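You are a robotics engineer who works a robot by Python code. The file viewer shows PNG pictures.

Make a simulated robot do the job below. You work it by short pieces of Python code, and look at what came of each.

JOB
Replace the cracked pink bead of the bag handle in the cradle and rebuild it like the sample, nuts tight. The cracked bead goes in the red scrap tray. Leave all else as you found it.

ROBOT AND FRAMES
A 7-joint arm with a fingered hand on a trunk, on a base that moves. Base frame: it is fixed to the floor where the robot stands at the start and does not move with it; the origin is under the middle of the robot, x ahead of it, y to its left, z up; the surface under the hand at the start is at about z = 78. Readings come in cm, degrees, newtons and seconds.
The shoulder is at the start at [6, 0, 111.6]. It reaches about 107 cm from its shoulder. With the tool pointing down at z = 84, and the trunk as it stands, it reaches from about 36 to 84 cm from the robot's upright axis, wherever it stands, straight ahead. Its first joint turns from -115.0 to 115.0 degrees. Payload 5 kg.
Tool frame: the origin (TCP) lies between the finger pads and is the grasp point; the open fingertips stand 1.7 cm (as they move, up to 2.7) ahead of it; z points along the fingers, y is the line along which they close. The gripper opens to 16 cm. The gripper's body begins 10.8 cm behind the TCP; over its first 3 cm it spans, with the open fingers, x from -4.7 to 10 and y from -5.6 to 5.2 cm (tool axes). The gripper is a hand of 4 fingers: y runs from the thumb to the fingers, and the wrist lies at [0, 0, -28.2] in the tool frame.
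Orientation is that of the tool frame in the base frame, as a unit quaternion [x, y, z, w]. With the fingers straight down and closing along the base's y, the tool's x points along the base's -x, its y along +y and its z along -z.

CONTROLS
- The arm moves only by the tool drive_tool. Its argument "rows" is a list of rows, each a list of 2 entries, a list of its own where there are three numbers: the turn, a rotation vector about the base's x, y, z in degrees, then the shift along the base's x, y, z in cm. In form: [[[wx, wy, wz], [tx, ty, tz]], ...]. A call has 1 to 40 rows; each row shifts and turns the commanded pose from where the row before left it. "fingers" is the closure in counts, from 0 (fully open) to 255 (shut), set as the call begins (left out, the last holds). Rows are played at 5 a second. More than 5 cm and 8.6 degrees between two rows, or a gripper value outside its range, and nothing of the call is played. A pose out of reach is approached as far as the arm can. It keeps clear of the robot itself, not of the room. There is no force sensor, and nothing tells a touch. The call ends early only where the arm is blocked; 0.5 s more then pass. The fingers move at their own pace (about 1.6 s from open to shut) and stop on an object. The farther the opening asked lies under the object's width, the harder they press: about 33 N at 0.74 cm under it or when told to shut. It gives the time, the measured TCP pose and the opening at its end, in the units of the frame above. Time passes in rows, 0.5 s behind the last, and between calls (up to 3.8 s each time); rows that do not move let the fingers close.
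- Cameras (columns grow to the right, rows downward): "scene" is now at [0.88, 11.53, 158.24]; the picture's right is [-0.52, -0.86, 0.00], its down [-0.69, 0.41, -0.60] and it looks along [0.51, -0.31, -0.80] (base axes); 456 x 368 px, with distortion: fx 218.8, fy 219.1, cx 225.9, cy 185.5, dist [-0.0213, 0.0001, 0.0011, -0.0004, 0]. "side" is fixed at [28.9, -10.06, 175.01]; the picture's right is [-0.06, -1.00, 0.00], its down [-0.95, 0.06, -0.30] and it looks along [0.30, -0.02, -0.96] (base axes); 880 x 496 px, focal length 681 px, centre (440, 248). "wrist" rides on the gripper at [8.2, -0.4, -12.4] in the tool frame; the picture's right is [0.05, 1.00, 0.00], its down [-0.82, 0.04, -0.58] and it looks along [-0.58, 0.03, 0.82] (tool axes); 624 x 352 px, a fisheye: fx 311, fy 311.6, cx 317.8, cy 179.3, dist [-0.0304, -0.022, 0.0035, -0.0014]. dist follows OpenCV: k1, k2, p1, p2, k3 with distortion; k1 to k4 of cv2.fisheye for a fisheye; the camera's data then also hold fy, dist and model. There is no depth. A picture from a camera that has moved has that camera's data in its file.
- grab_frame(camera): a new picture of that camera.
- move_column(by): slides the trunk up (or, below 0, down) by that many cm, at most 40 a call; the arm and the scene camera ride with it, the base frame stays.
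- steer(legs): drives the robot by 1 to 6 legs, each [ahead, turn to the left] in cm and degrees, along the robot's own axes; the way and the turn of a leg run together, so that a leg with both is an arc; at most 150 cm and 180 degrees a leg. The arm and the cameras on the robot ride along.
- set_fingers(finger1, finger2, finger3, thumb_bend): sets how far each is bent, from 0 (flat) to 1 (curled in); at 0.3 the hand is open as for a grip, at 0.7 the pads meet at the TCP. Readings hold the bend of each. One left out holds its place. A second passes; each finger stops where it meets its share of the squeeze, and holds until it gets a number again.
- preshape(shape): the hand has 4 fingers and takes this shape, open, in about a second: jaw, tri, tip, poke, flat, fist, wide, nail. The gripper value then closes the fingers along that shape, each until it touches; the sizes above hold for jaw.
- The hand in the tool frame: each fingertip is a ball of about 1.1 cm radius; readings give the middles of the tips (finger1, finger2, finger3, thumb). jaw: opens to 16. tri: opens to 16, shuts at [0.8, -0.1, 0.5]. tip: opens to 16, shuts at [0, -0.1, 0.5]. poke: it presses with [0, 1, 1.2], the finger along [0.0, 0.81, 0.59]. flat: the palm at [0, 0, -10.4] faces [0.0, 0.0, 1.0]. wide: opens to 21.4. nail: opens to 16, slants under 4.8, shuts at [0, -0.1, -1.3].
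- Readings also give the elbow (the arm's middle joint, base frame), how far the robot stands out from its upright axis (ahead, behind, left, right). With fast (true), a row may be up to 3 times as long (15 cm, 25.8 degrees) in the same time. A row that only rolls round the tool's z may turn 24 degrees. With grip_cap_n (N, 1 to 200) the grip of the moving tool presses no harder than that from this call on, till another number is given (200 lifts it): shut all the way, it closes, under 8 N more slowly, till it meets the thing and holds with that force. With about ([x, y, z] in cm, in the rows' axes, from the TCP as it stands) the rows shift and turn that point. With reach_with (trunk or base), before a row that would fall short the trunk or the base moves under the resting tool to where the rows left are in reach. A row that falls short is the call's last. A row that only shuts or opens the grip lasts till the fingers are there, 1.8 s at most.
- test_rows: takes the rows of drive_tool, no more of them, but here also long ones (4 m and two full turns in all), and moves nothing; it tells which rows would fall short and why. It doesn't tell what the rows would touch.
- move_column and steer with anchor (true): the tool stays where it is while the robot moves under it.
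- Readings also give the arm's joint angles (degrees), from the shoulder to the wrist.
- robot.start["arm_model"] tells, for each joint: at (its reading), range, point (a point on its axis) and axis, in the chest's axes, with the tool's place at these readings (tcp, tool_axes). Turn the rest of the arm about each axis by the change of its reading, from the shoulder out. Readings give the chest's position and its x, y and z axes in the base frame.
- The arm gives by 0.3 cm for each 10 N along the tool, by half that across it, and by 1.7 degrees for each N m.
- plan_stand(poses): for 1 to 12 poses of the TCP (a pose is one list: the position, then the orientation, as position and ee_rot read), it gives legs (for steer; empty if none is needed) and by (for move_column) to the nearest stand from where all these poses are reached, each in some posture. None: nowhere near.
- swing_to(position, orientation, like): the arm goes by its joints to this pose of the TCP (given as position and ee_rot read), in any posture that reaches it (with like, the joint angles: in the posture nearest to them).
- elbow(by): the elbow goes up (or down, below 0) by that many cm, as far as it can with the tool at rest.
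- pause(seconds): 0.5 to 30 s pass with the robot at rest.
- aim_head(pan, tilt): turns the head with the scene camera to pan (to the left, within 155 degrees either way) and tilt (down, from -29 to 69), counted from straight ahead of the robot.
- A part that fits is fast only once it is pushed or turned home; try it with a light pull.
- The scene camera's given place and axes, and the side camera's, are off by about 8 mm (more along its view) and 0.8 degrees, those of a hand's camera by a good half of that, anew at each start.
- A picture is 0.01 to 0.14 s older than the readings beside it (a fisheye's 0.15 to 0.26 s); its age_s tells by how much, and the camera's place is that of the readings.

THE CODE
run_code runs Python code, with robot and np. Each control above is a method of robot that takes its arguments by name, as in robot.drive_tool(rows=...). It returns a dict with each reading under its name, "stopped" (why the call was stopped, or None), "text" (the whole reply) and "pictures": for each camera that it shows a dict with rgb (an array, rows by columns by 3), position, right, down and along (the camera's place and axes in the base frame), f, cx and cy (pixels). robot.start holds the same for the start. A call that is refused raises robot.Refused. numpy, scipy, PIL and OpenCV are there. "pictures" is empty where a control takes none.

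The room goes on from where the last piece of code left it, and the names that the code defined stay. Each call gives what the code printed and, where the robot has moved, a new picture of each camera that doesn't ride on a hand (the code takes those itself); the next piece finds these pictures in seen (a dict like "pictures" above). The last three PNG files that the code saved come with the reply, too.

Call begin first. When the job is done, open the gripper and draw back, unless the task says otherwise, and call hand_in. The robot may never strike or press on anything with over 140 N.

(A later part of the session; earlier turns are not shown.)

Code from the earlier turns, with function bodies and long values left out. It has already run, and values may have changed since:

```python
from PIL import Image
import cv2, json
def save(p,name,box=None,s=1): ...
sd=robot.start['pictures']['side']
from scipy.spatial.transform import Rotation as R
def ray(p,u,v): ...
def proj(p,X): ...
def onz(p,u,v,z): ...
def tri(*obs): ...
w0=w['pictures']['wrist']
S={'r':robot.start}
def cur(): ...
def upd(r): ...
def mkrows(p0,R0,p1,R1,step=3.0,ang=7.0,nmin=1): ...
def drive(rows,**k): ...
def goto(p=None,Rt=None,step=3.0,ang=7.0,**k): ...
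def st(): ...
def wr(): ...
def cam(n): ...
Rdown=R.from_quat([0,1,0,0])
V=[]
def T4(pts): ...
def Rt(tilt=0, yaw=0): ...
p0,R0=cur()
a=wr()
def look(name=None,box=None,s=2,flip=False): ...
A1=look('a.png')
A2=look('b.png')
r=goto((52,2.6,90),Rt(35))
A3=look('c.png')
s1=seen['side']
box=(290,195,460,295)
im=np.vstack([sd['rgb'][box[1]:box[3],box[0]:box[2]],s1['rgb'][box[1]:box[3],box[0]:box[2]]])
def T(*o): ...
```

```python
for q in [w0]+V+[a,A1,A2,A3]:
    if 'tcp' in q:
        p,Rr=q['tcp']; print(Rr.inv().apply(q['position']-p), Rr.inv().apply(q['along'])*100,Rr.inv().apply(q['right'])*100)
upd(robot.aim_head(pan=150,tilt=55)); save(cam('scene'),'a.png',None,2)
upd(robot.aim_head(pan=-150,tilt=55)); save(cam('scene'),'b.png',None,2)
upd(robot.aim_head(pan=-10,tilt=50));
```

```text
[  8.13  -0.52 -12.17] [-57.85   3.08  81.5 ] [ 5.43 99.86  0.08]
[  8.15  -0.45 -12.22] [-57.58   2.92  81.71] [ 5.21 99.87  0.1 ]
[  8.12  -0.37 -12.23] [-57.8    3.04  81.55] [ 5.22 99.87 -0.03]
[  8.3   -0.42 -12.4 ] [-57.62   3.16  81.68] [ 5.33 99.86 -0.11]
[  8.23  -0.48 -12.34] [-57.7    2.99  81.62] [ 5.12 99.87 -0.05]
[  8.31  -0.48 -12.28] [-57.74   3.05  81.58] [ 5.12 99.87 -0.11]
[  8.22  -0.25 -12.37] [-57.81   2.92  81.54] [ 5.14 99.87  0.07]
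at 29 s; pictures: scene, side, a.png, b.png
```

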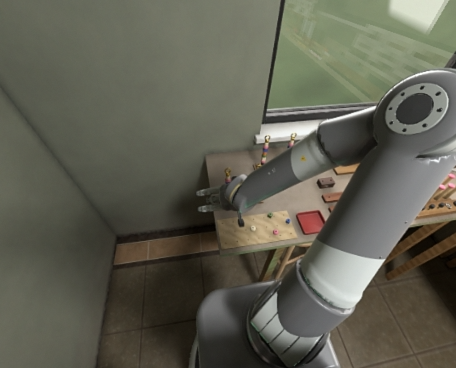

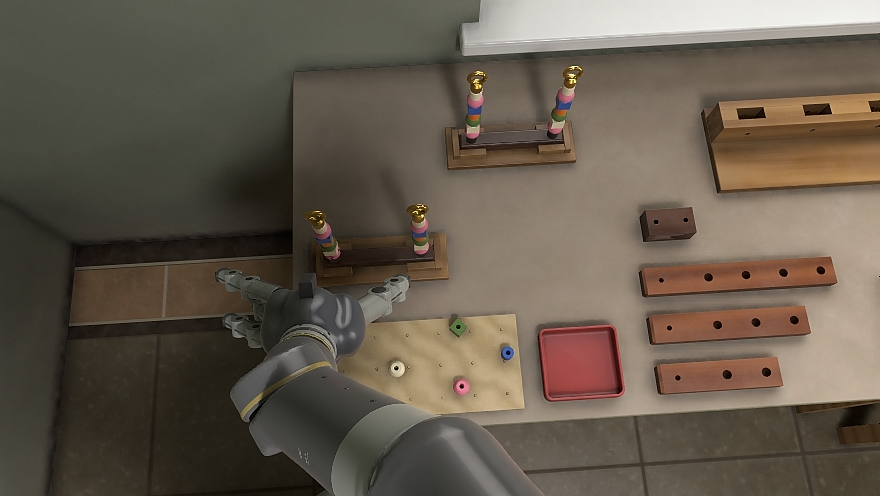

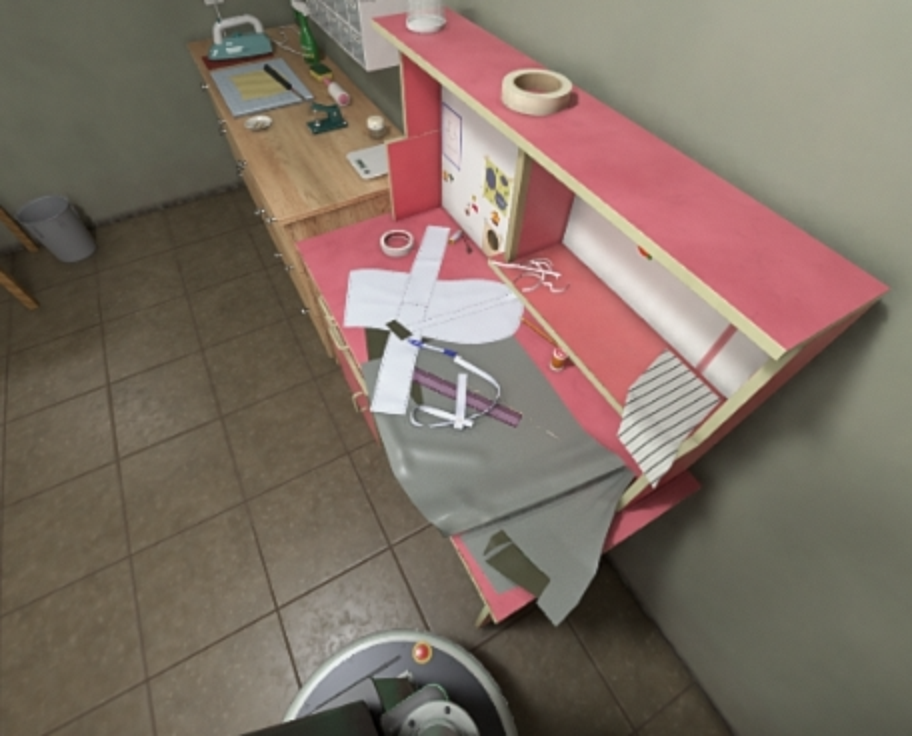

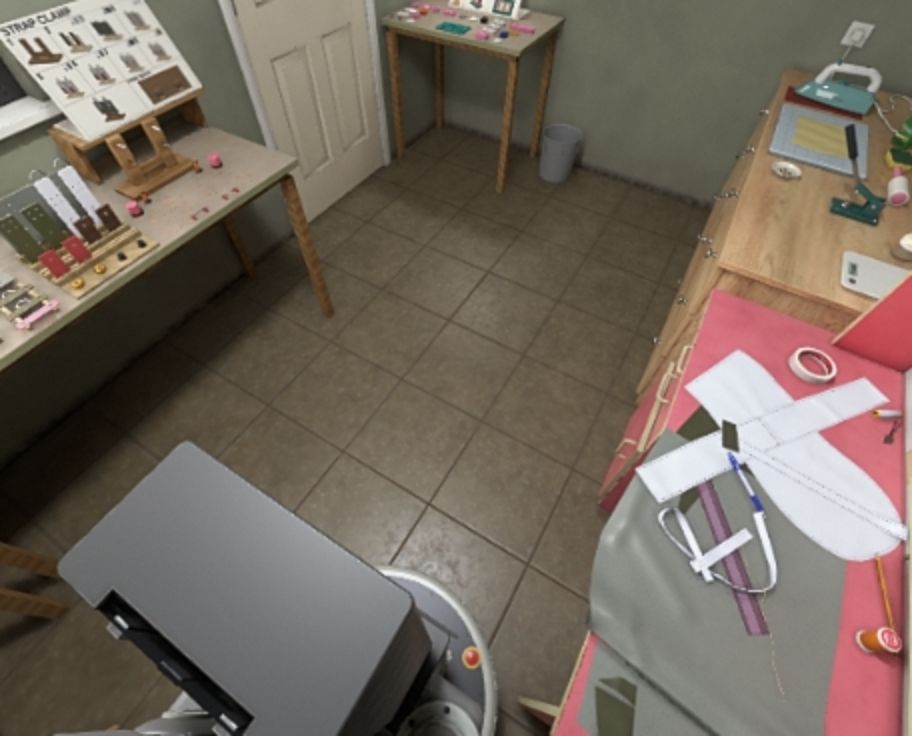

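```python
upd(robot.aim_head(pan=150,tilt=55)); h=cam('scene')
print('leg foot',onz(h,480/2,626/2,0))
for z in (70,76):
    print(z,onz(h,497/2,622/2,z),onz(h,298/2,243/2,z),onz(h,402/2,490/2,z),onz(h,557/2,622/2,z-15))
print('base rim',onz(h,400/2,632/2,25))
upd(robot.aim_head(pan=-10,tilt=50));
```

```text
leg foot [-19.3   33.58   0.  ]
70 [-15.42  30.28  70.  ] [-131.67   33.15   70.  ] [-45.2   26.42  70.  ] [-9.65 42.81 55.  ]
76 [-15.24  29.55  76.  ] [-123.56   32.23   76.  ] [-42.99  25.95  76.  ] [-9.83 41.45 61.  ]
base rim [-27.61  12.41  25.  ]
at 34 s; pictures: scene, side
```

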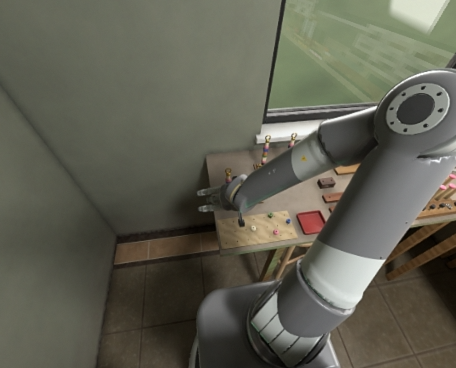

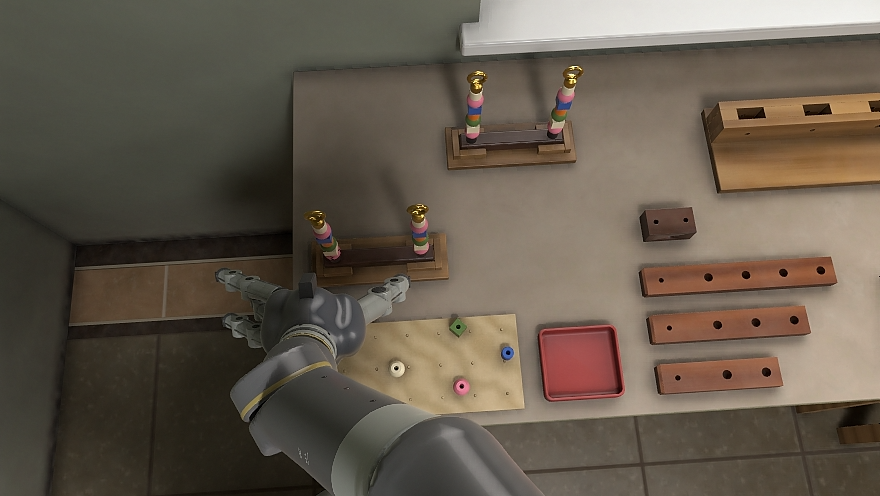

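```python
r=upd(robot.move_column(by=24)); st()
r=upd(robot.swing_to(position=[48,2.6,125],orientation=list(Rt(0,0).as_quat()),like=[5,3,5,100,-29.7,90,-112.4])); st()
print(r['text'])
```

```text
t 37.8 pos [52.02, 2.64, 113.73] rot [0.004, 0.954, 0.0, 0.3] w 16.0 J [58.1, 29.7, 67.5, 146.6, 66.3, -36.0, -145.0] elb [19.89, -15.5, 167.96]
t 41.5 pos [47.95, 2.48, 124.99] rot [0.001, 1.0, 0.001, -0.001] w 16.0 J [5.5, 6.5, 9.4, 120.5, -18.0, 62.3, -102.1] elb [13.95, 0.03, 173.72]
t: 41.5
position: [47.95, 2.48, 124.99]
ee_rot: [0.001, 1.0, 0.001, -0.001]
gripper_width: 16.0
shape: tip
bend: [0.02, 0.3, 0.02, 0.3]
fingertips: [[2.95, 12.55, -1.45], [-0.02, 9.04, 0.61], [-3.0, 12.51, -1.43], [-0.06, -9.28, 0.44]]
joint angles: [5.5, 6.5, 9.4, 120.5, -18.0, 62.3, -102.1]
elbow: [13.95, 0.03, 173.72]
trunk travel left (down, up): [-96.5, 2.5]
robot x, y, heading: [-0.0, 0.09, -0.3]
stands out: [53.5, 30.2, 34.5, 34.5]
chest position: [0.08, 0.05, 135.55]
chest axes: [[1.0, 0.0, 0.0], [0.0, 1.0, -0.0003], [0.0, 0.0003, 1.0]]
head pan, tilt: [-10.0, 50.0]
at 41 s; pictures: scene, side
```

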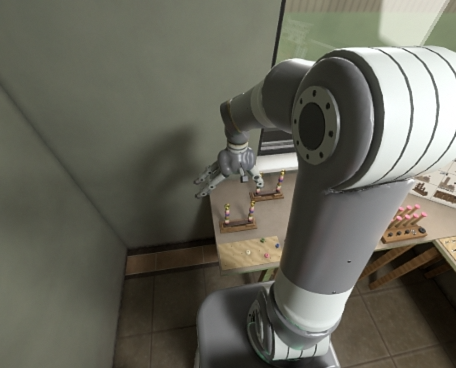

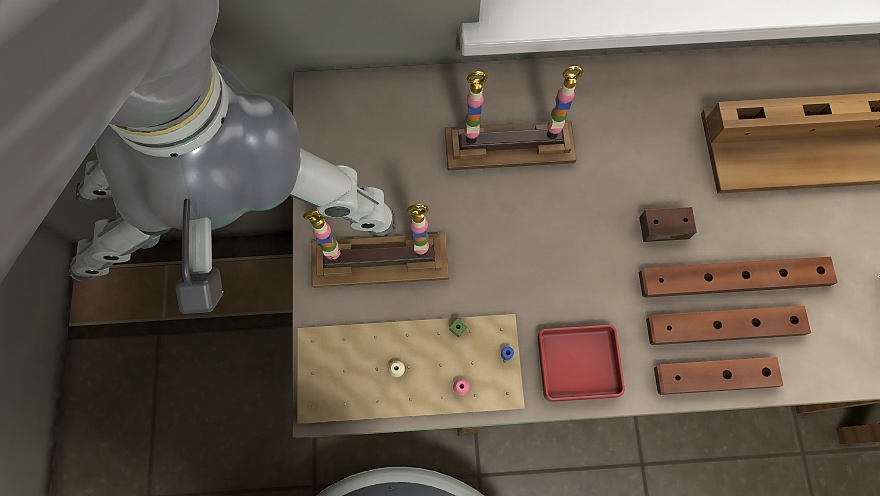

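```python
r=upd(robot.move_column(by=-24,anchor=True)); st()
Z=[[0,0,0],[0,0,0]]
def grip(v,cap=None,n=1):
    k={} if cap is None else dict(grip_cap_n=cap)
    return upd(robot.drive_tool(rows=[Z]*n,fingers=int(v),**k))
GW={}
for v in (120,170,190,200,210,220,235,255):
    r=grip(v,5 if v==255 else None,3); GW[v]=look(); r=S['r']; print(v,r['gripper_width'],r['fingertips'],r['bend'],r['position'])
save(GW[200],'a.png',None,2); save(GW[255],'b.png',None,2)
```

```text
t 45.6 pos [47.96, 2.53, 125.02] rot [0.0, 1.0, 0.001, -0.001] w 16.0 J [3.5, -1.9, 6.8, 93.5, -33.9, 107.3, -120.9] elb [8.69, 0.36, 150.37]
120 8.45 [[3.03, 12.22, -1.23], [0.05, 5.21, 0.59], [-3.02, 12.21, -1.25], [0.02, -5.44, 0.52]] [0.03, 0.49, 0.03, 0.48] [47.97, 2.59, 124.95]
170 5.27 [[2.97, 12.53, -1.46], [-0.02, 3.59, 0.62], [-3.08, 12.58, -1.48], [0.02, -3.9, 0.47]] [0.01, 0.57, 0.01, 0.57] [47.97, 2.59, 124.94]
190 4.11 [[3.04, 12.33, -1.28], [-0.1, 3.11, 0.66], [-3.08, 12.58, -1.48], [0.0, -3.27, 0.43]] [0.02, 0.6, 0.02, 0.6] [47.97, 2.59, 124.94]
200 3.43 [[2.99, 11.97, -1.09], [0.0, 2.83, 0.6], [-3.08, 12.58, -1.48], [0.06, -2.98, 0.42]] [0.04, 0.61, 0.01, 0.61] [47.97, 2.59, 124.94]
210 2.75 [[2.95, 12.38, -1.47], [-0.03, 2.42, 0.58], [-3.06, 12.5, -1.45], [-0.01, -2.54, 0.38]] [0.02, 0.63, 0.01, 0.63] [47.97, 2.58, 124.94]
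220 2.2 [[2.96, 12.48, -1.5], [-0.02, 2.11, 0.59], [-3.06, 12.5, -1.45], [0.09, -2.25, 0.42]] [0.01, 0.65, 0.02, 0.65] [47.97, 2.59, 124.94]
235 1.16 [[3.02, 12.17, -1.28], [0.0, 1.64, 0.6], [-3.0, 12.37, -1.4], [0.04, -1.8, 0.42]] [0.02, 0.67, 0.02, 0.67] [47.97, 2.58, 124.94]
255 0.0 [[2.92, 10.69, -0.07], [-0.04, 0.92, 0.56], [-3.04, 10.23, 0.05], [0.01, -0.9, 0.46]] [0.15, 0.71, 0.21, 0.7] [47.97, 2.59, 124.94]
at 61 s; pictures: scene, side, a.png, b.png
```

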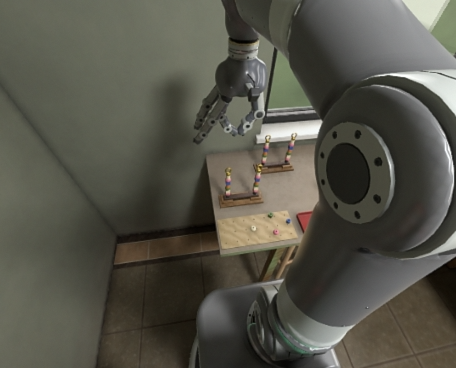

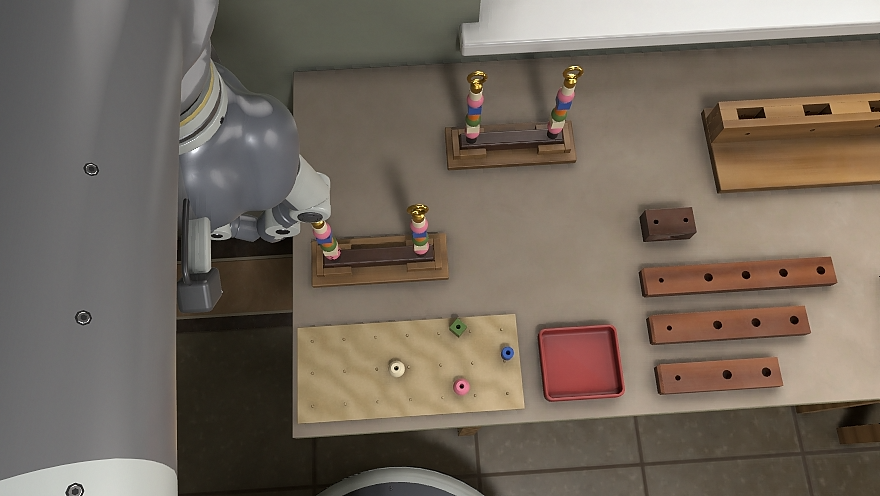

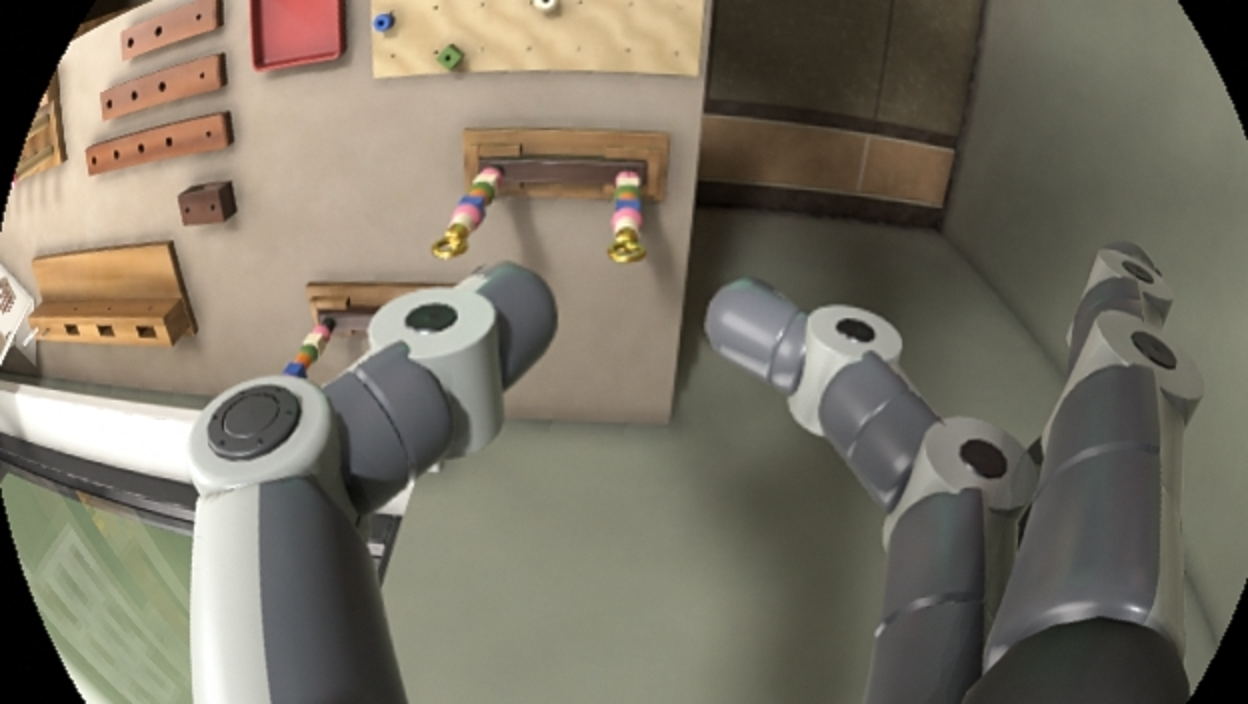

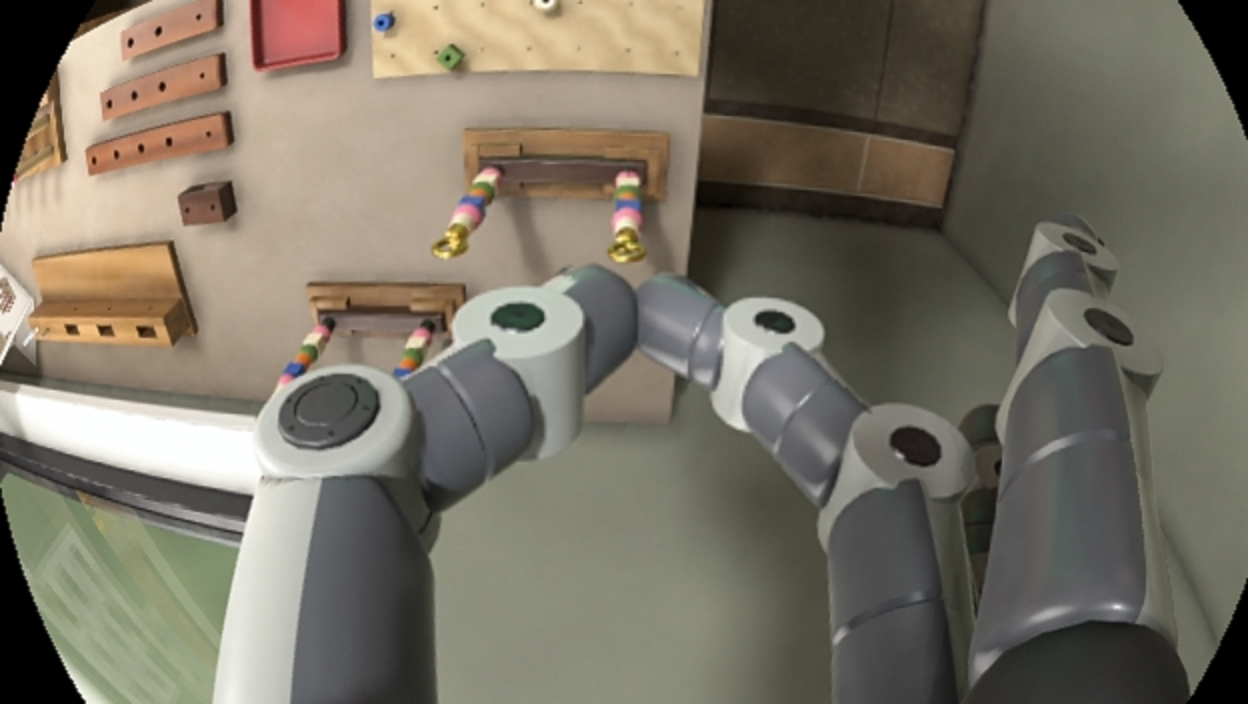

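```python
upd(robot.pause(seconds=2)); print(S['r']['bend'])
grip(170,None,3); print(S['r']['bend'])
CMD={'p':cur()[0].copy(),'R':Rt(0,0)}
def go(p=None,Rn=None,step=3.0,ang=7.0,nmin=1,**k):
    p0,R0=CMD['p'],CMD['R']
    p=p0 if p is None else np.array(p,float); Rn=R0 if Rn is None else Rn
    r=drive(mkrows(p0,R0,p,Rn,step,ang,nmin),**k)
    if r.get('stopped'):
        CMD['p'],CMD['R']=cur(); print(r['text']); raise RuntimeError('stopped')
    CMD['p'],CMD['R']=p.copy(),Rn
    return r
def err():
    p,Rr=cur(); return np.r_[p-CMD['p'],(Rr*CMD['R'].inv()).as_rotvec(degrees=True)]
CAL=[]
def cal(p,Rn):
    go(p,Rn); a=look(); a['cmd']=(CMD['p'].copy(),CMD['R']); CAL.append(a); print(len(CAL)-1,err(),S['r']['joint angles'])
go((42,0,108),Rt(0,0))
cal((38,-3,100),Rt(0,0))
cal((40,-3,94),Rt(0,-45))
cal((40,0,92),Rt(0,-90))
cal((40,3,88),Rt(30,-90))
cal((40,-5,88),Rt(15,-90))
for i in (2,3,4): save(CAL[i],f'v{i}.png',None,2)
```

```text
[0.14, 0.71, 0.22, 0.7]
[0.03, 0.57, 0.02, 0.57]
0 [0.04 0.06 0.14 0.11 0.11 0.  ] [6.5, -6.4, 1.0, 136.4, -15.4, 58.6, -111.3]
1 [ 0.    0.13  0.13 -0.11  0.04 -0.03] [6.9, 3.2, 2.3, 137.1, -12.5, 46.4, -61.5]
2 [-0.09  0.01 -0.11 -0.08  0.08 -0.  ] [1.5, 5.7, 1.7, 138.4, -11.2, 41.7, -10.3]
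3 [ 0.12  0.05 -0.08  0.1  -0.06  0.1 ] [-25.5, 21.3, 1.2, 133.4, -53.1, 54.4, 44.5]
4 [ 0.05  0.26 -0.24  0.05  0.   -0.  ] [-5.1, 13.3, -1.2, 139.8, -38.4, 36.2, 20.3]
at 77 s; pictures: scene, side, v2.png, v3.png, v4.png
```

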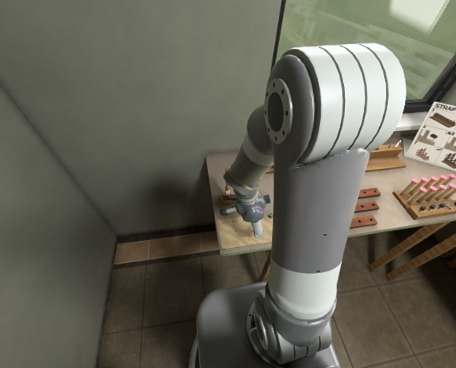

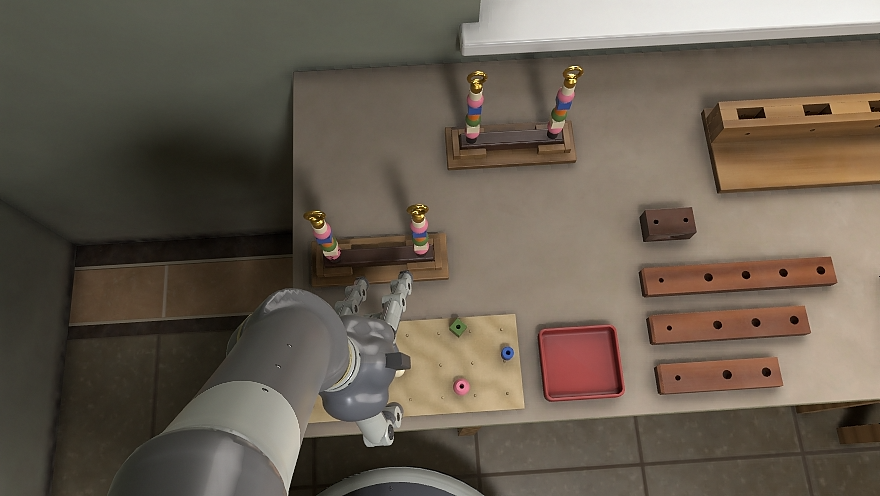

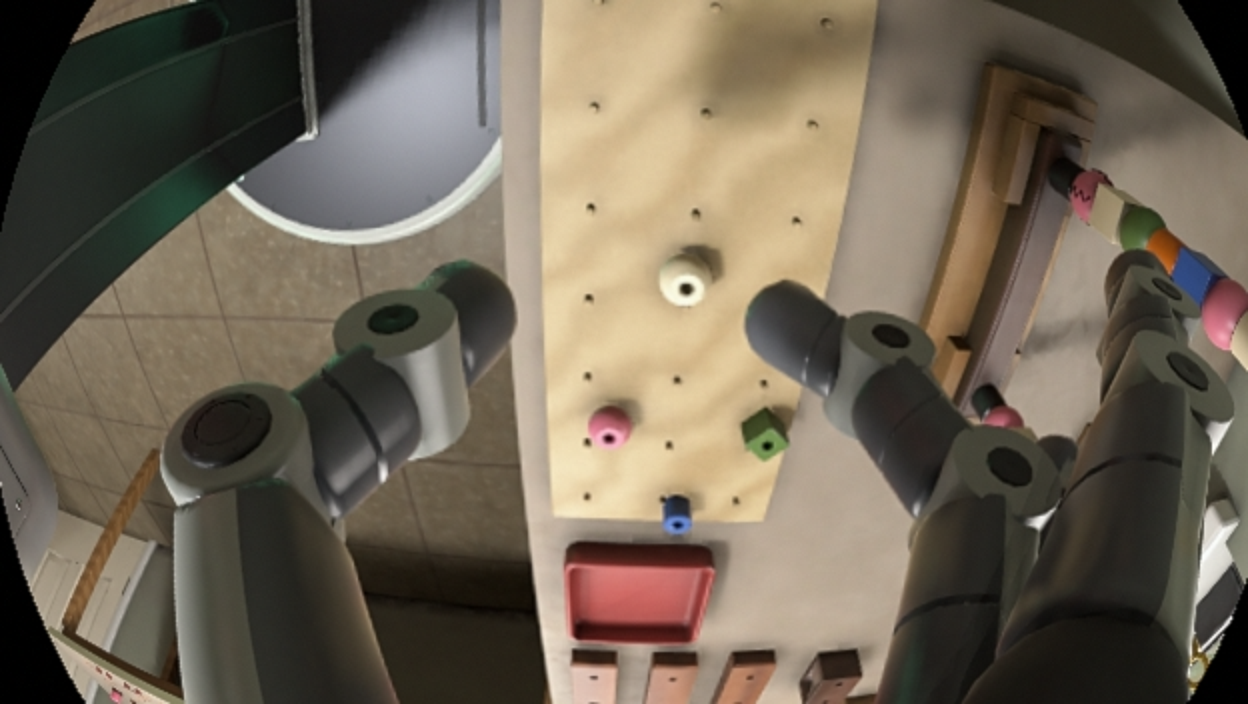

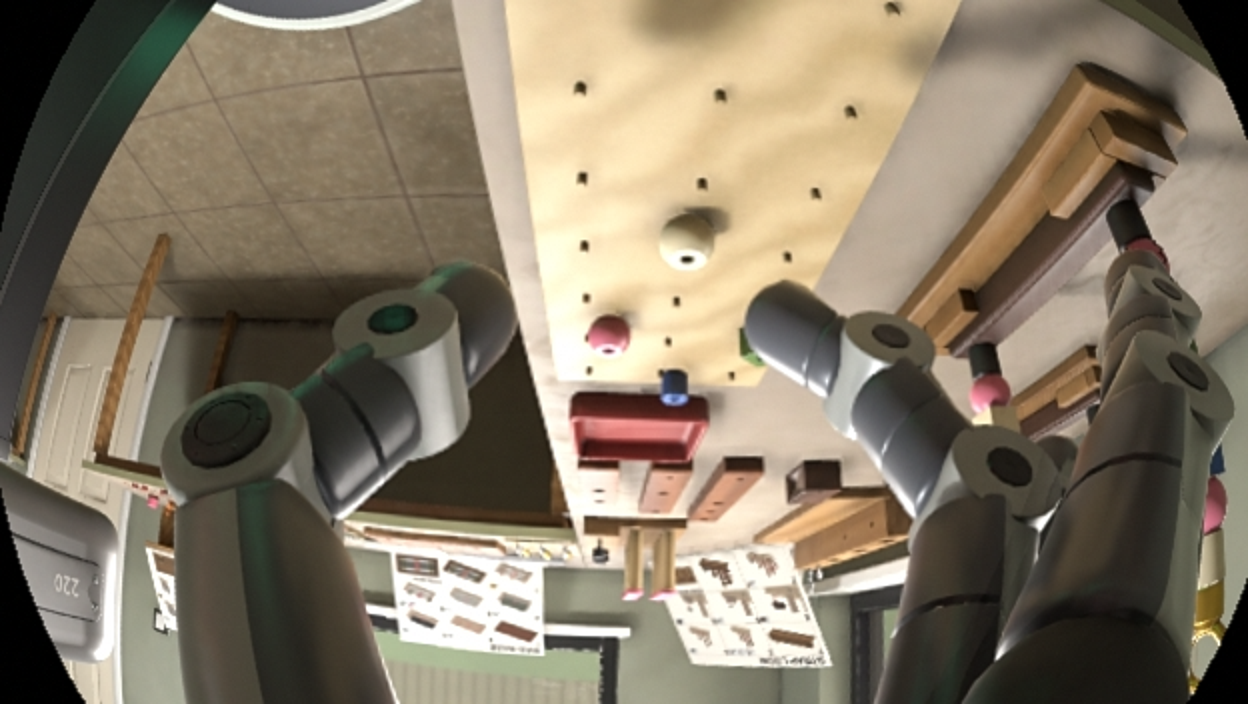

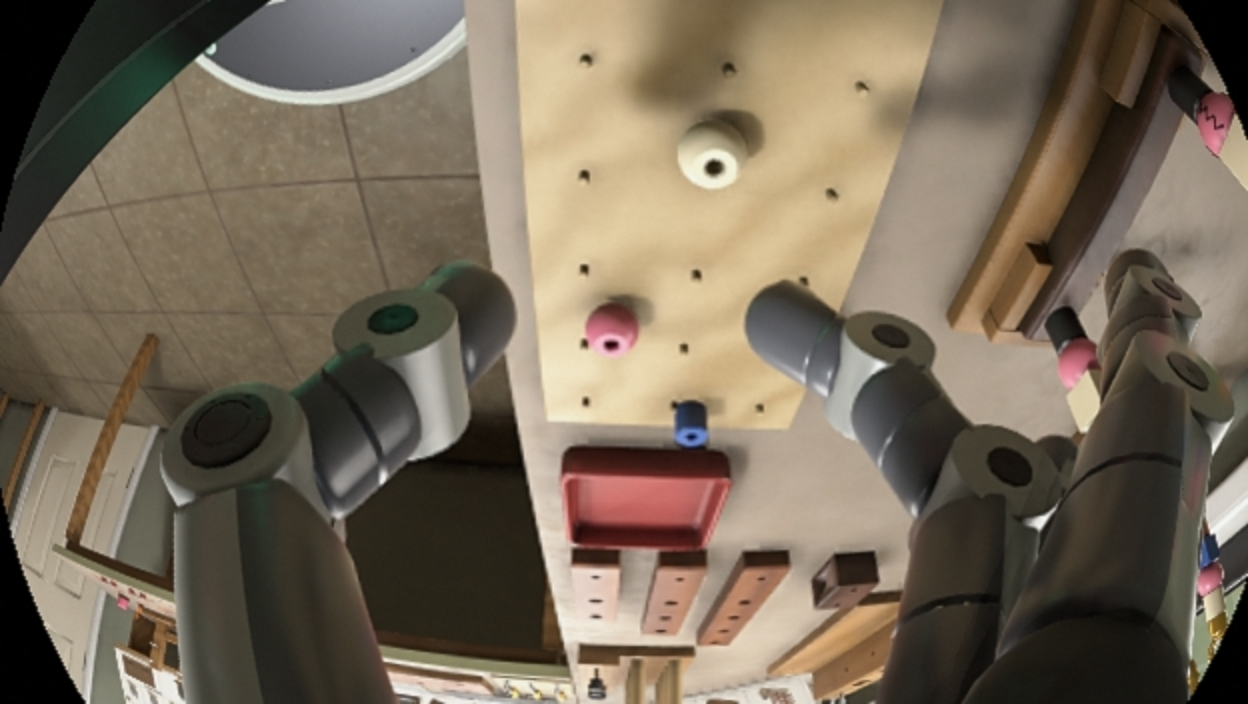

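```python
cal((40,-8,88),Rt(0,-90))
cal((39,-8,89),Rt(0,-135))
cal((38,-8,90),Rt(0,-180))
cal((38,-10,96),Rt(0,-225))
cal((39,-8,90),Rt(0,-270))
go((39,-8,92),Rt(0,-135))
cal((40,-8,90),Rt(0,-45))
cal((42,-8,89),Rt(0,0))
cal((42,-8,92),Rt(0,35))
M=[]
for q in CAL:
    p,Rr=q['tcp']; C=np.array([q['right'],q['down'],q['along']]).T
    pc,Rc=q['cmd']
    M.append(np.r_[Rr.inv().apply(q['position']-p),(Rr.inv()*R.from_matrix(C)).as_rotvec(degrees=True),Rc.inv().apply(q['position']-pc),(Rc.inv()*R.from_matrix(C)).as_rotvec(degrees=True)])
M=np.array(M); print(M); print(M.mean(0),M.std(0))
im=np.vstack([np.hstack([CAL[i]['rgb'] for i in rw]) for rw in ((0,1),(5,6),(7,8),(9,10),(11,12))]); save(im,'a.png')
```

```text
5 [ 0.15  0.   -0.09  0.08  0.08 -0.  ] [17.7, 12.9, 4.7, 137.9, -10.7, 33.9, -20.1]
6 [ 0.08  0.02 -0.04  0.19 -0.17  0.03] [10.6, 10.0, -3.3, 139.5, -7.6, 35.3, 20.8]
7 [ 0.22 -0.12 -0.06  0.   -0.34 -0.11] [4.5, 7.6, -10.0, 140.7, -6.6, 36.7, 63.9]
8 [ 0.15  0.11  0.   -0.19 -0.17  0.08] [2.9, -0.2, -14.1, 137.3, -13.3, 49.8, 105.1]
9 [ 0.12 -0.06  0.06 -0.16  0.16  0.16] [-1.0, 8.7, -14.9, 139.1, -5.9, 37.8, 153.1]
10 [ 0.16 -0.1   0.04 -0.06  0.15 -0.18] [20.6, 9.7, 7.8, 137.5, -12.4, 38.1, -65.4]
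11 [ 0.13  0.13  0.09 -0.11  0.23 -0.34] [29.4, 14.0, 18.3, 134.4, -18.2, 38.0, -103.9]
12 [ 0.11  0.03 -0.06 -0.29 -0.21 -0.09] [36.0, 10.1, 25.1, 133.8, -18.6, 43.2, -141.5]
[[  8.13  -0.42 -12.17 -28.05 -26.66  84.04   8.07  -0.38 -12.33 -28.05 -26.48  84.09]
 [  8.09  -0.39 -12.29 -27.98 -26.67  84.01   8.19  -0.27 -12.41 -27.92 -26.78  84.  ]
 [  8.16  -0.36 -12.27 -28.09 -26.77  84.     8.19  -0.43 -12.15 -28.09 -26.9   83.96]
 [  8.16  -0.4  -12.25 -28.27 -26.7   84.21   8.22  -0.31 -12.22 -28.28 -26.53  84.2 ]
 [  8.14  -0.44 -12.28 -28.19 -26.7   84.06   8.44  -0.39 -12.12 -28.16 -26.66  84.07]
 [  8.18  -0.41 -12.21 -28.21 -26.66  84.1    8.16  -0.24 -12.13 -28.08 -26.66  84.09]
 [  8.16  -0.44 -12.27 -28.23 -26.75  83.87   8.17  -0.4  -12.27 -28.03 -26.55  83.89]
 [  8.06  -0.51 -12.24 -28.18 -26.9   83.9    8.21  -0.37 -12.23 -27.91 -26.66  84.07]
 [  8.08  -0.36 -12.31 -28.09 -26.88  84.15   8.05  -0.56 -12.35 -27.93 -26.64  84.13]
 [  8.05  -0.36 -12.25 -28.17 -26.77  83.99   8.07  -0.54 -12.33 -28.2  -26.48  83.91]
 [  8.39  -0.48 -12.23 -28.27 -26.7   83.92   8.2   -0.37 -12.28 -28.08 -26.81  84.06]
 [  8.13  -0.48 -12.38 -28.14 -26.77  84.11   7.95  -0.28 -12.5  -27.81 -26.78  84.45]
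 [  8.07  -0.44 -12.39 -28.16 -26.6   84.1    7.97  -0.39 -12.33 -27.86 -26.89  84.07]]
[  8.14  -0.42 -12.27 -28.16 -26.73  84.04   8.15  -0.38 -12.28 -28.03 -26.68  84.08] [0.08 0.05 0.06 0.08 0.08 0.1  0.12 0.09 0.11 0.13 0.14 0.14]
at 99 s; pictures: scene, side, a.png
```

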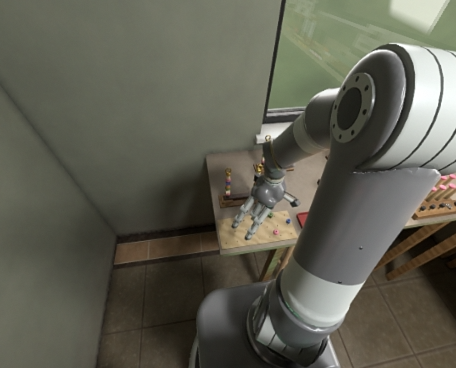

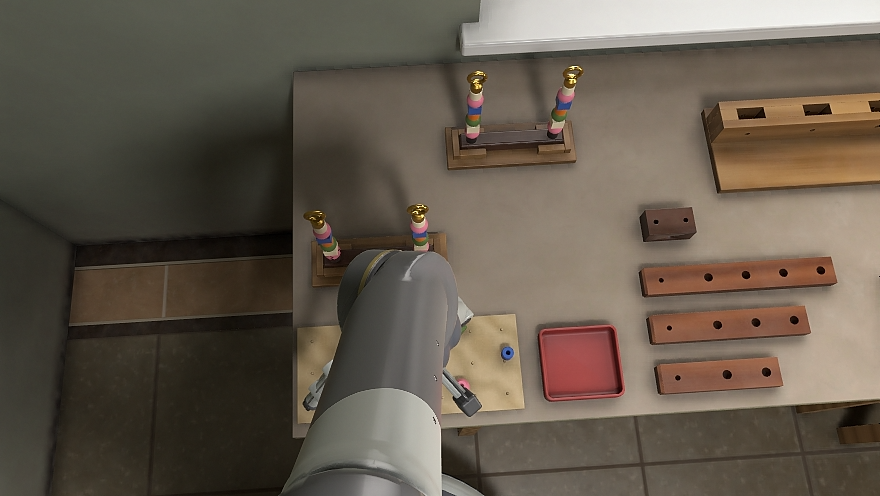

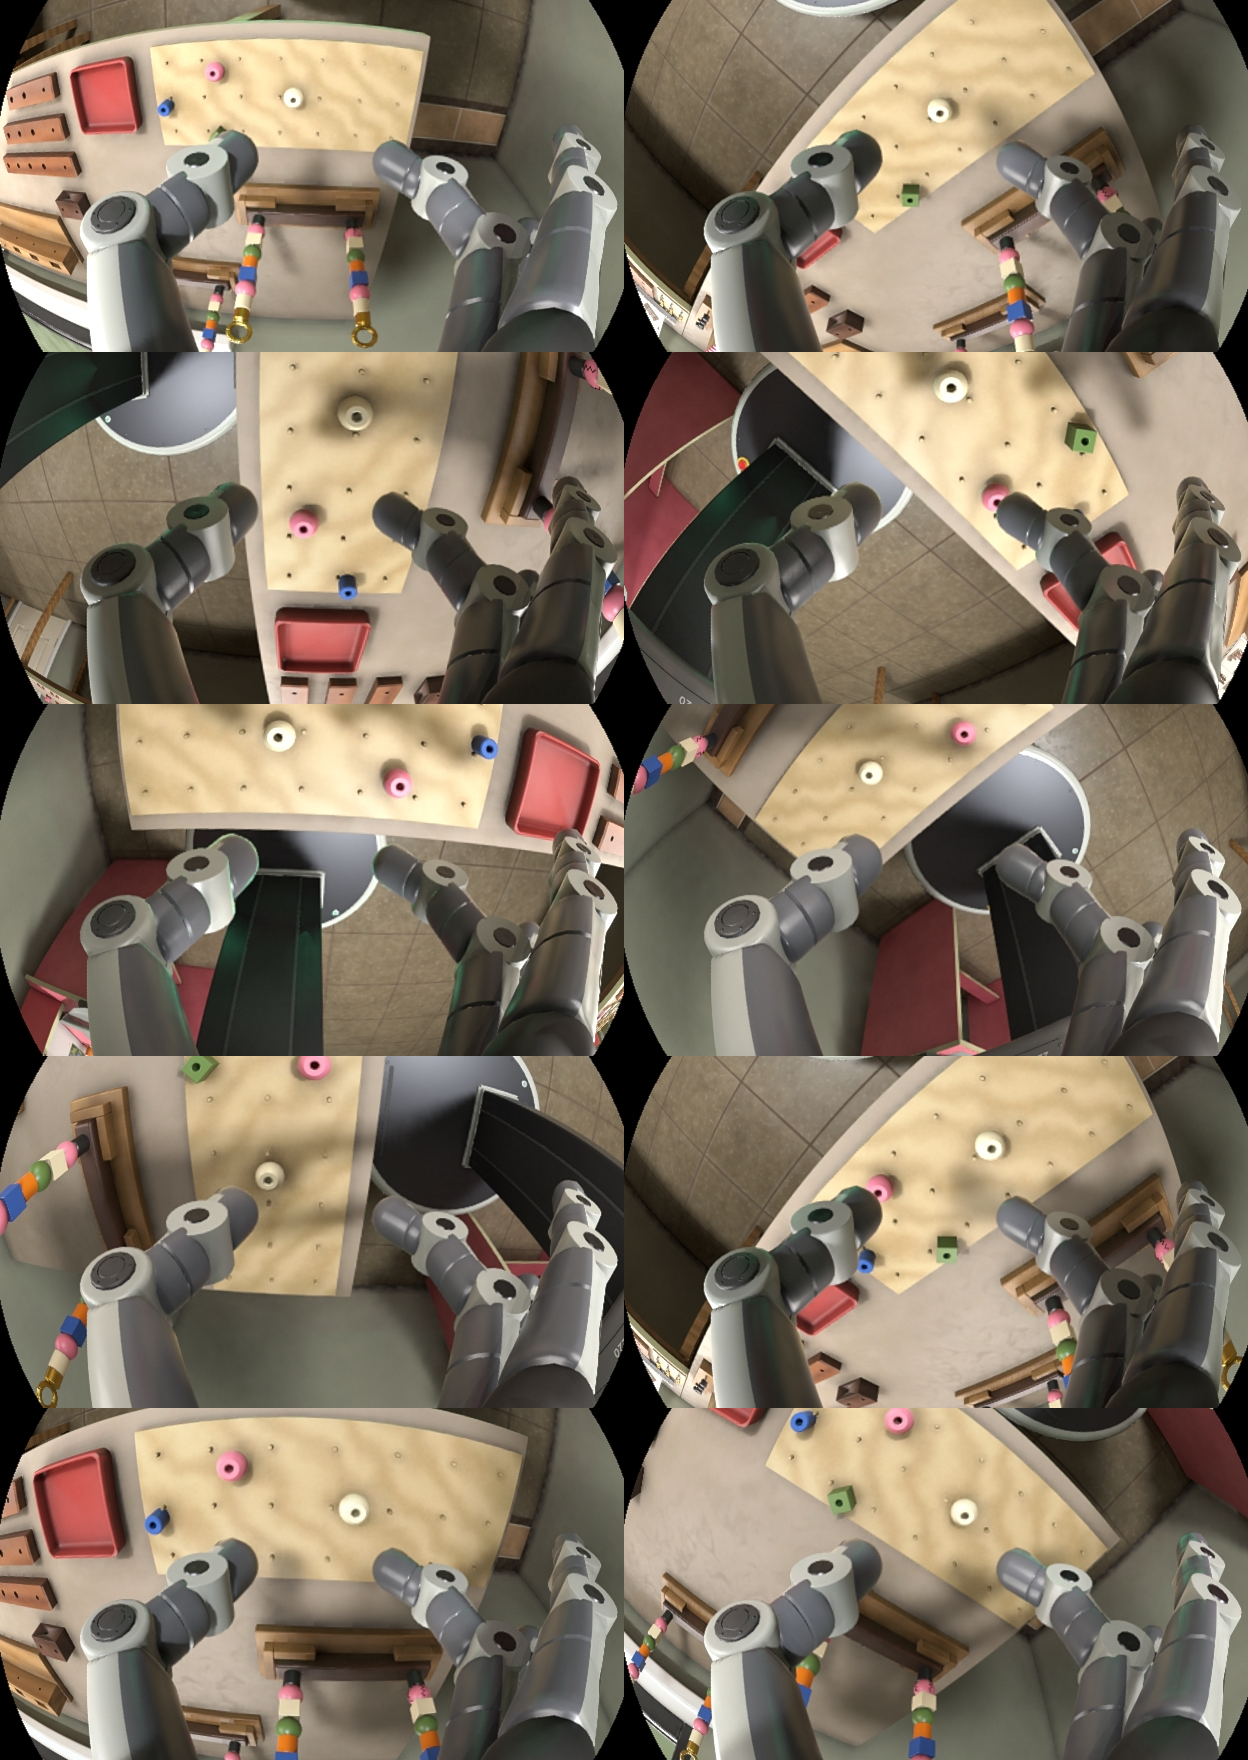

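```python
from scipy.optimize import least_squares
from scipy import ndimage as ni
def darkblob(p,uv,rad=7,thr=70):
    im=p['rgb'].astype(float).max(2); u,v=int(round(uv[0])),int(round(uv[1]))
    if u<rad+4 or v<rad+4 or u>im.shape[1]-rad-5 or v>im.shape[0]-rad-5: return None
    sub=im[v-rad-4:v+rad+5,u-rad-4:u+rad+5]
    g=ni.gaussian_filter(sub,0.8); resp=ni.gaussian_filter(sub,3)-g
    c=resp[4:-4,4:-4]; j,i=np.unravel_index(np.argmax(c),c.shape); j+=4;i+=4
    lo=g[j,i]; loc=sub[j-4:j+5,i-4:i+5]; hi=np.percentile(loc,75)
    if hi-lo<50: return None
    wgt=np.clip((lo+0.7*(hi-lo)-sub)/(0.7*(hi-lo)),0,1); lab,_=ni.label(wgt>0); wgt=wgt*(lab==lab[j,i])
    if (wgt>0).sum()>120: return None
    cj,ci=ni.center_of_mass(wgt)
    return np.array([u-rad-4+ci,v-rad-4+cj])
P0=np.array([[41.5,-5.5,80.4],[38.6,-14.3,80.1],[46.9,-14.5,80.1],[42.9,-21.2,80.1]])
obs=[]
for i,q in enumerate(CAL+V):
    for j in range(4):
        b=darkblob(q,proj(q,P0[j]))
        if b is not None: obs.append((i,j,b))
ALL=CAL+V
def corr(q,x):
    C=np.array([q['right'],q['down'],q['along']],float).T
    C=R.from_matrix(C).as_matrix()
    C2=C@R.from_rotvec(x[3:6],degrees=True).as_matrix()
    o=dict(q); o['position']=np.array(q['position'])+C@x[:3]; o['right'],o['down'],o['along']=C2.T
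    return o
def res(x):
    P=x[6:].reshape(-1,3); cs=[corr(q,x) for q in ALL]
    return np.concatenate([proj(cs[i],P[j])-b for i,j,b in obs])
sol=least_squares(res,np.r_[np.zeros(6),P0.ravel()],loss='soft_l1',f_scale=0.5)
e=res(sol.x).reshape(-1,2)
print(sol.x[:6],sol.x[6:].reshape(-1,3))
for (i,j,b),ee in zip(obs,e): print(i,j,b,ee)
```

```text
[ 0.16  0.18  0.34 -0.55 -0.02 -0.  ] [[ 42.46  -5.25  80.75]
 [ 39.41 -14.13  80.57]
 [ 47.69 -14.26  80.7 ]
 [ 43.68 -21.06  80.45]]
0 0 [292.76  99.84] [-0.25  0.44]
0 1 [212.09  73.25] [-0.12  0.09]
0 2 [220.58 129.38] [-3.52 10.96]
0 3 [162.83 109.71] [-0.02  0.1 ]
1 0 [315.31 112.95] [-0.3   0.93]
1 2 [285.45 200.13] [ 0.23 -0.11]
2 1 [303.98 218.9 ] [ 0.16 -0.31]
2 2 [383.24 222.53] [-0.4  0.3]
2 3 [338.4  262.14] [ 0.36 -0.91]
3 1 [303.67 175.18] [-0.18  0.07]
3 2 [365.36 187.3 ] [14.4  -7.48]
4 1 [305.12 172.04] [-1.13  2.18]
4 3 [345.31 218.05] [-0.69  0.43]
5 1 [288.87 183.12] [12.81 -4.26]
5 3 [347.59 241.06] [-0.72  0.13]
10 0 [350.71  99.39] [15.37 -4.4 ]
10 2 [322.06 199.48] [-0.36  0.74]
10 3 [239.7  210.46] [0.76 0.28]
11 0 [354.78 104.25] [-1.1  -0.09]
11 1 [228.49  59.98] [-0.17  0.08]
11 3 [152.28 116.79] [ 1.14 -0.54]
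12 0 [340.5  107.42] [ 0.11 -0.05]
12 2 [214.59  94.44] [ 0.5  -0.17]
13 2 [303.09  13.98] [ 0.92 -0.19]
14 0 [358.82  49.62] [0.23 0.15]
14 1 [304.82  28.12] [-0.28 -0.03]
14 2 [301.6   76.69] [ 0.18 -0.26]
14 3 [261.76  52.23] [-0.56  0.21]
15 0 [257.24  48.43] [ 0.52 -0.92]
15 1 [205.77  33.1 ] [ 0.33 -1.02]
15 3 [177.12  56.69] [-5.13  1.8 ]
at 99 s; pictures: none, as the robot has not moved
```

```python
for it in range(3):
    x=sol.x; P=x[6:].reshape(-1,3); obs=[]
    for i,q in enumerate(ALL):
        for j in range(4):
            pr=proj(corr(q,x),P[j]); b=darkblob(q,pr,rad=6 if it==0 else 4)
            if b is not None and (it==0 or np.linalg.norm(b-pr)<3): obs.append((i,j,b))
    sol=least_squares(res,x,loss='soft_l1',f_scale=0.5)
    e=res(sol.x).reshape(-1,2)
    print(len(obs),e.std(0),sol.x[:6],sol.x[6:].reshape(-1,3))
for (i,j,b),ee in zip(obs,e): print(i,j,b,ee)
```

```text
47 [1.31 1.05] [ 0.06  0.09  0.94 -0.29  0.24 -0.  ] [[ 42.54  -5.18  80.27]
 [ 39.49 -13.99  80.26]
 [ 47.74 -14.18  80.27]
 [ 43.66 -20.78  80.24]]
45 [0.44 0.58] [ 0.06  0.09  0.96 -0.28  0.23  0.03] [[ 42.54  -5.19  80.25]
 [ 39.49 -13.99  80.24]
 [ 47.74 -14.19  80.25]
 [ 43.65 -20.8   80.23]]
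46 [0.44 0.57] [ 0.06  0.1   0.95 -0.26  0.21  0.06] [[ 42.54  -5.19  80.26]
 [ 39.48 -14.    80.24]
 [ 47.73 -14.19  80.26]
 [ 43.65 -20.8   80.23]]
0 0 [292.76  99.84] [-0.25  0.54]
0 1 [212.09  73.25] [-0.3   0.33]
0 3 [162.83 109.71] [-0.42  0.24]
1 0 [315.31 112.94] [0.64 0.08]
1 2 [285.45 200.13] [ 0.34 -0.04]
2 0 [342.7  144.11] [ 0.57 -0.28]
2 1 [303.98 218.9 ] [ 0.52 -0.23]
2 2 [383.21 222.54] [0.35 0.  ]
2 3 [338.4  262.14] [ 0.25 -0.13]
3 0 [343.08 129.26] [-0.05 -0.74]
3 1 [303.67 175.18] [ 0.06 -0.94]
4 0 [356.56  83.39] [-0.55  1.27]
4 1 [305.13 172.04] [-0.47  0.67]
4 3 [345.31 218.05] [-0.51  0.37]
5 0 [356.31  64.54] [-0.89  0.45]
5 1 [302.9  177.07] [-0.43  0.6 ]
5 3 [347.58 241.04] [-0.39  0.23]
6 0 [326.71  35.34] [-0.01 -0.06]
6 2 [460.5   89.23] [-0.34  0.12]
7 0 [277.77  32.86] [-0.6  -1.26]
7 1 [399.6   82.27] [-0.14 -0.95]
7 3 [489.1   44.79] [-0.02 -0.82]
8 0 [244.6   71.08] [ 0.81 -0.14]
8 1 [339.85  29.93] [0.92 0.17]
9 0 [267.54 123.84] [0.31 0.73]
9 1 [314.17   8.87] [-0.24  0.68]
9 2 [195.8   10.43] [-0.03 -0.06]
10 0 [366.95  92.48] [0.83 1.03]
10 2 [322.06 199.48] [0.39 0.44]
10 3 [239.7  210.46] [0.78 0.43]
11 0 [354.77 104.37] [-0.05 -0.86]
11 1 [228.49  59.98] [ 0.55 -0.61]
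11 3 [152.28 116.79] [ 0.92 -1.01]
12 0 [340.5  107.42] [ 0.03 -0.24]
12 1 [273.81  11.78] [-0.35  0.1 ]
12 2 [214.58  94.43] [-0.05 -0.6 ]
12 3 [174.67  13.39] [ 0.06 -0.19]
13 2 [303.09  13.98] [ 0.62 -0.05]
14 0 [358.82  49.62] [-0.08  0.62]
14 1 [304.82  28.12] [-0.23  0.47]
14 2 [301.6   76.69] [-0.21  0.11]
14 3 [261.76  52.23] [-0.17  0.34]
15 0 [257.24  48.43] [ 0.03 -0.46]
15 1 [205.77  33.1 ] [-0.18 -0.57]
15 2 [207.5   79.05] [-0.34 -0.62]
15 3 [171.61  59.21] [-0.1  -0.59]
at 99 s; pictures: none, as the robot has not moved
```

```python
Ms=[]
for q in CAL+V+[A1,A2,A3,GW[200]]:
    p,Rr=q['tcp']; C=np.array([q['right'],q['down'],q['along']]).T
    Ms.append(np.r_[Rr.inv().apply(q['position']-p),(Rr.inv()*R.from_matrix(C)).as_rotvec(degrees=True)])
Mm=np.mean(Ms,0); print(Mm)
tC=Mm[:3]; RC=R.from_rotvec(Mm[3:],degrees=True)
def tcp_from_cam(q):
    Rc=R.from_matrix(np.array([q['right'],q['down'],q['along']]).T); Rr=Rc*RC.inv()
    return q['position']-Rr.apply(tC),Rr
def blend(q,al,be):
    p1,R1=tcp_from_cam(q); p2,R2=q['tcp']
    return p1+al*(p2-p1), R.from_rotvec(be*(R2*R1.inv()).as_rotvec())*R1
def camat(q,p,Rr,x):
    C=(Rr*RC).as_matrix(); o=dict(q); o['position']=p+Rr.apply(tC)+C@x[:3]
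    o['right'],o['down'],o['along']=(C@R.from_rotvec(x[3:6],degrees=True).as_matrix()).T; o['p']=p; o['R']=Rr
    return o
def res2(x):
    P=x[8:].reshape(-1,3); cs=[camat(q,*blend(q,x[6],x[7]),x) for q in ALL]
    return np.concatenate([proj(cs[i],P[j])-b for i,j,b in obs])
s2=least_squares(res2,np.r_[sol.x[:6],0,0,sol.x[6:]]); print(s2.x[:8],s2.x[8:].reshape(-1,3),res2(s2.x).std())
J=s2.jac; print('sd',np.sqrt(np.diag(np.linalg.inv(J.T@J)))[:11]*res2(s2.x).std())
XC=s2.x[:8].copy()
def fix(q): return camat(q,*blend(q,XC[6],XC[7]),XC)
def T(*o): return tri(*[(fix(p),u/2,v/2) for p,u,v in o])
print('ring',T((A1,790,423),(A2,797,659),(A3,625,667),(V[0],869,267),(V[1],833,404),(V[2],597,401)))
print('pink top',T((A1,783,278),(A2,798,503),(A3,630,508)))
print('green',T((A1,771,160),(A2,792,349),(A3,634,346)))
print('crack',T((A1,763,99),(A2,785,256),(A3,636,253)))
print('ringR',T((A1,422,407),(A2,413,647),(V[0],666,251),(V[1],657,399),(V[2],418,393)))
q=fix(GW[200]); print(q['R'].inv().apply(q['position']-q['p']))
im=cv2.resize(q['rgb'],None,fx=2,fy=2,interpolation=cv2.INTER_CUBIC).copy()
for c,rr in (([0,2.8,0.6],1.05),([0,-2.98,0.42],1.3)):
    X=q['p']+q['R'].apply(c); uv=proj(q,X)*2+0.5; d=np.linalg.norm(X-q['position'])
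    cv2.circle(im,tuple(int(round(t)) for t in uv),int(round(2*311*np.arcsin(rr/d))),(255,0,0),1)
save(im,'a.png',(400,200,900,450),2)
```

```text
[  8.15  -0.42 -12.27 -28.16 -26.74  84.03]
[ 0.04  0.08  1.05 -0.19  0.3  -0.1   0.33  0.6 ] [[ 42.54  -5.2   80.19]
 [ 39.52 -14.    80.19]
 [ 47.74 -14.17  80.2 ]
 [ 43.7  -20.78  80.18]] 0.4538100840541313
sd [0.03 0.05 0.09 0.05 0.07 0.1  0.07 0.24 0.01 0.01 0.07]
ring (array([58.71,  2.82, 98.11]), [0.12, 0.06, 0.06, 0.02, 0.12, 0.08])
pink top (array([58.65,  2.78, 92.92]), [0.07, 0.06, 0.1])
green (array([58.58,  2.75, 87.58]), [0.09, 0.08, 0.1])
crack (array([58.75,  2.77, 83.89]), [0.06, 0.02, 0.07])
ringR (array([58.7 , -9.52, 98.19]), [0.02, 0.07, 0.15, 0.11, 0.11])
[  7.48  -0.34 -11.46]
at 99 s; pictures: a.png
```

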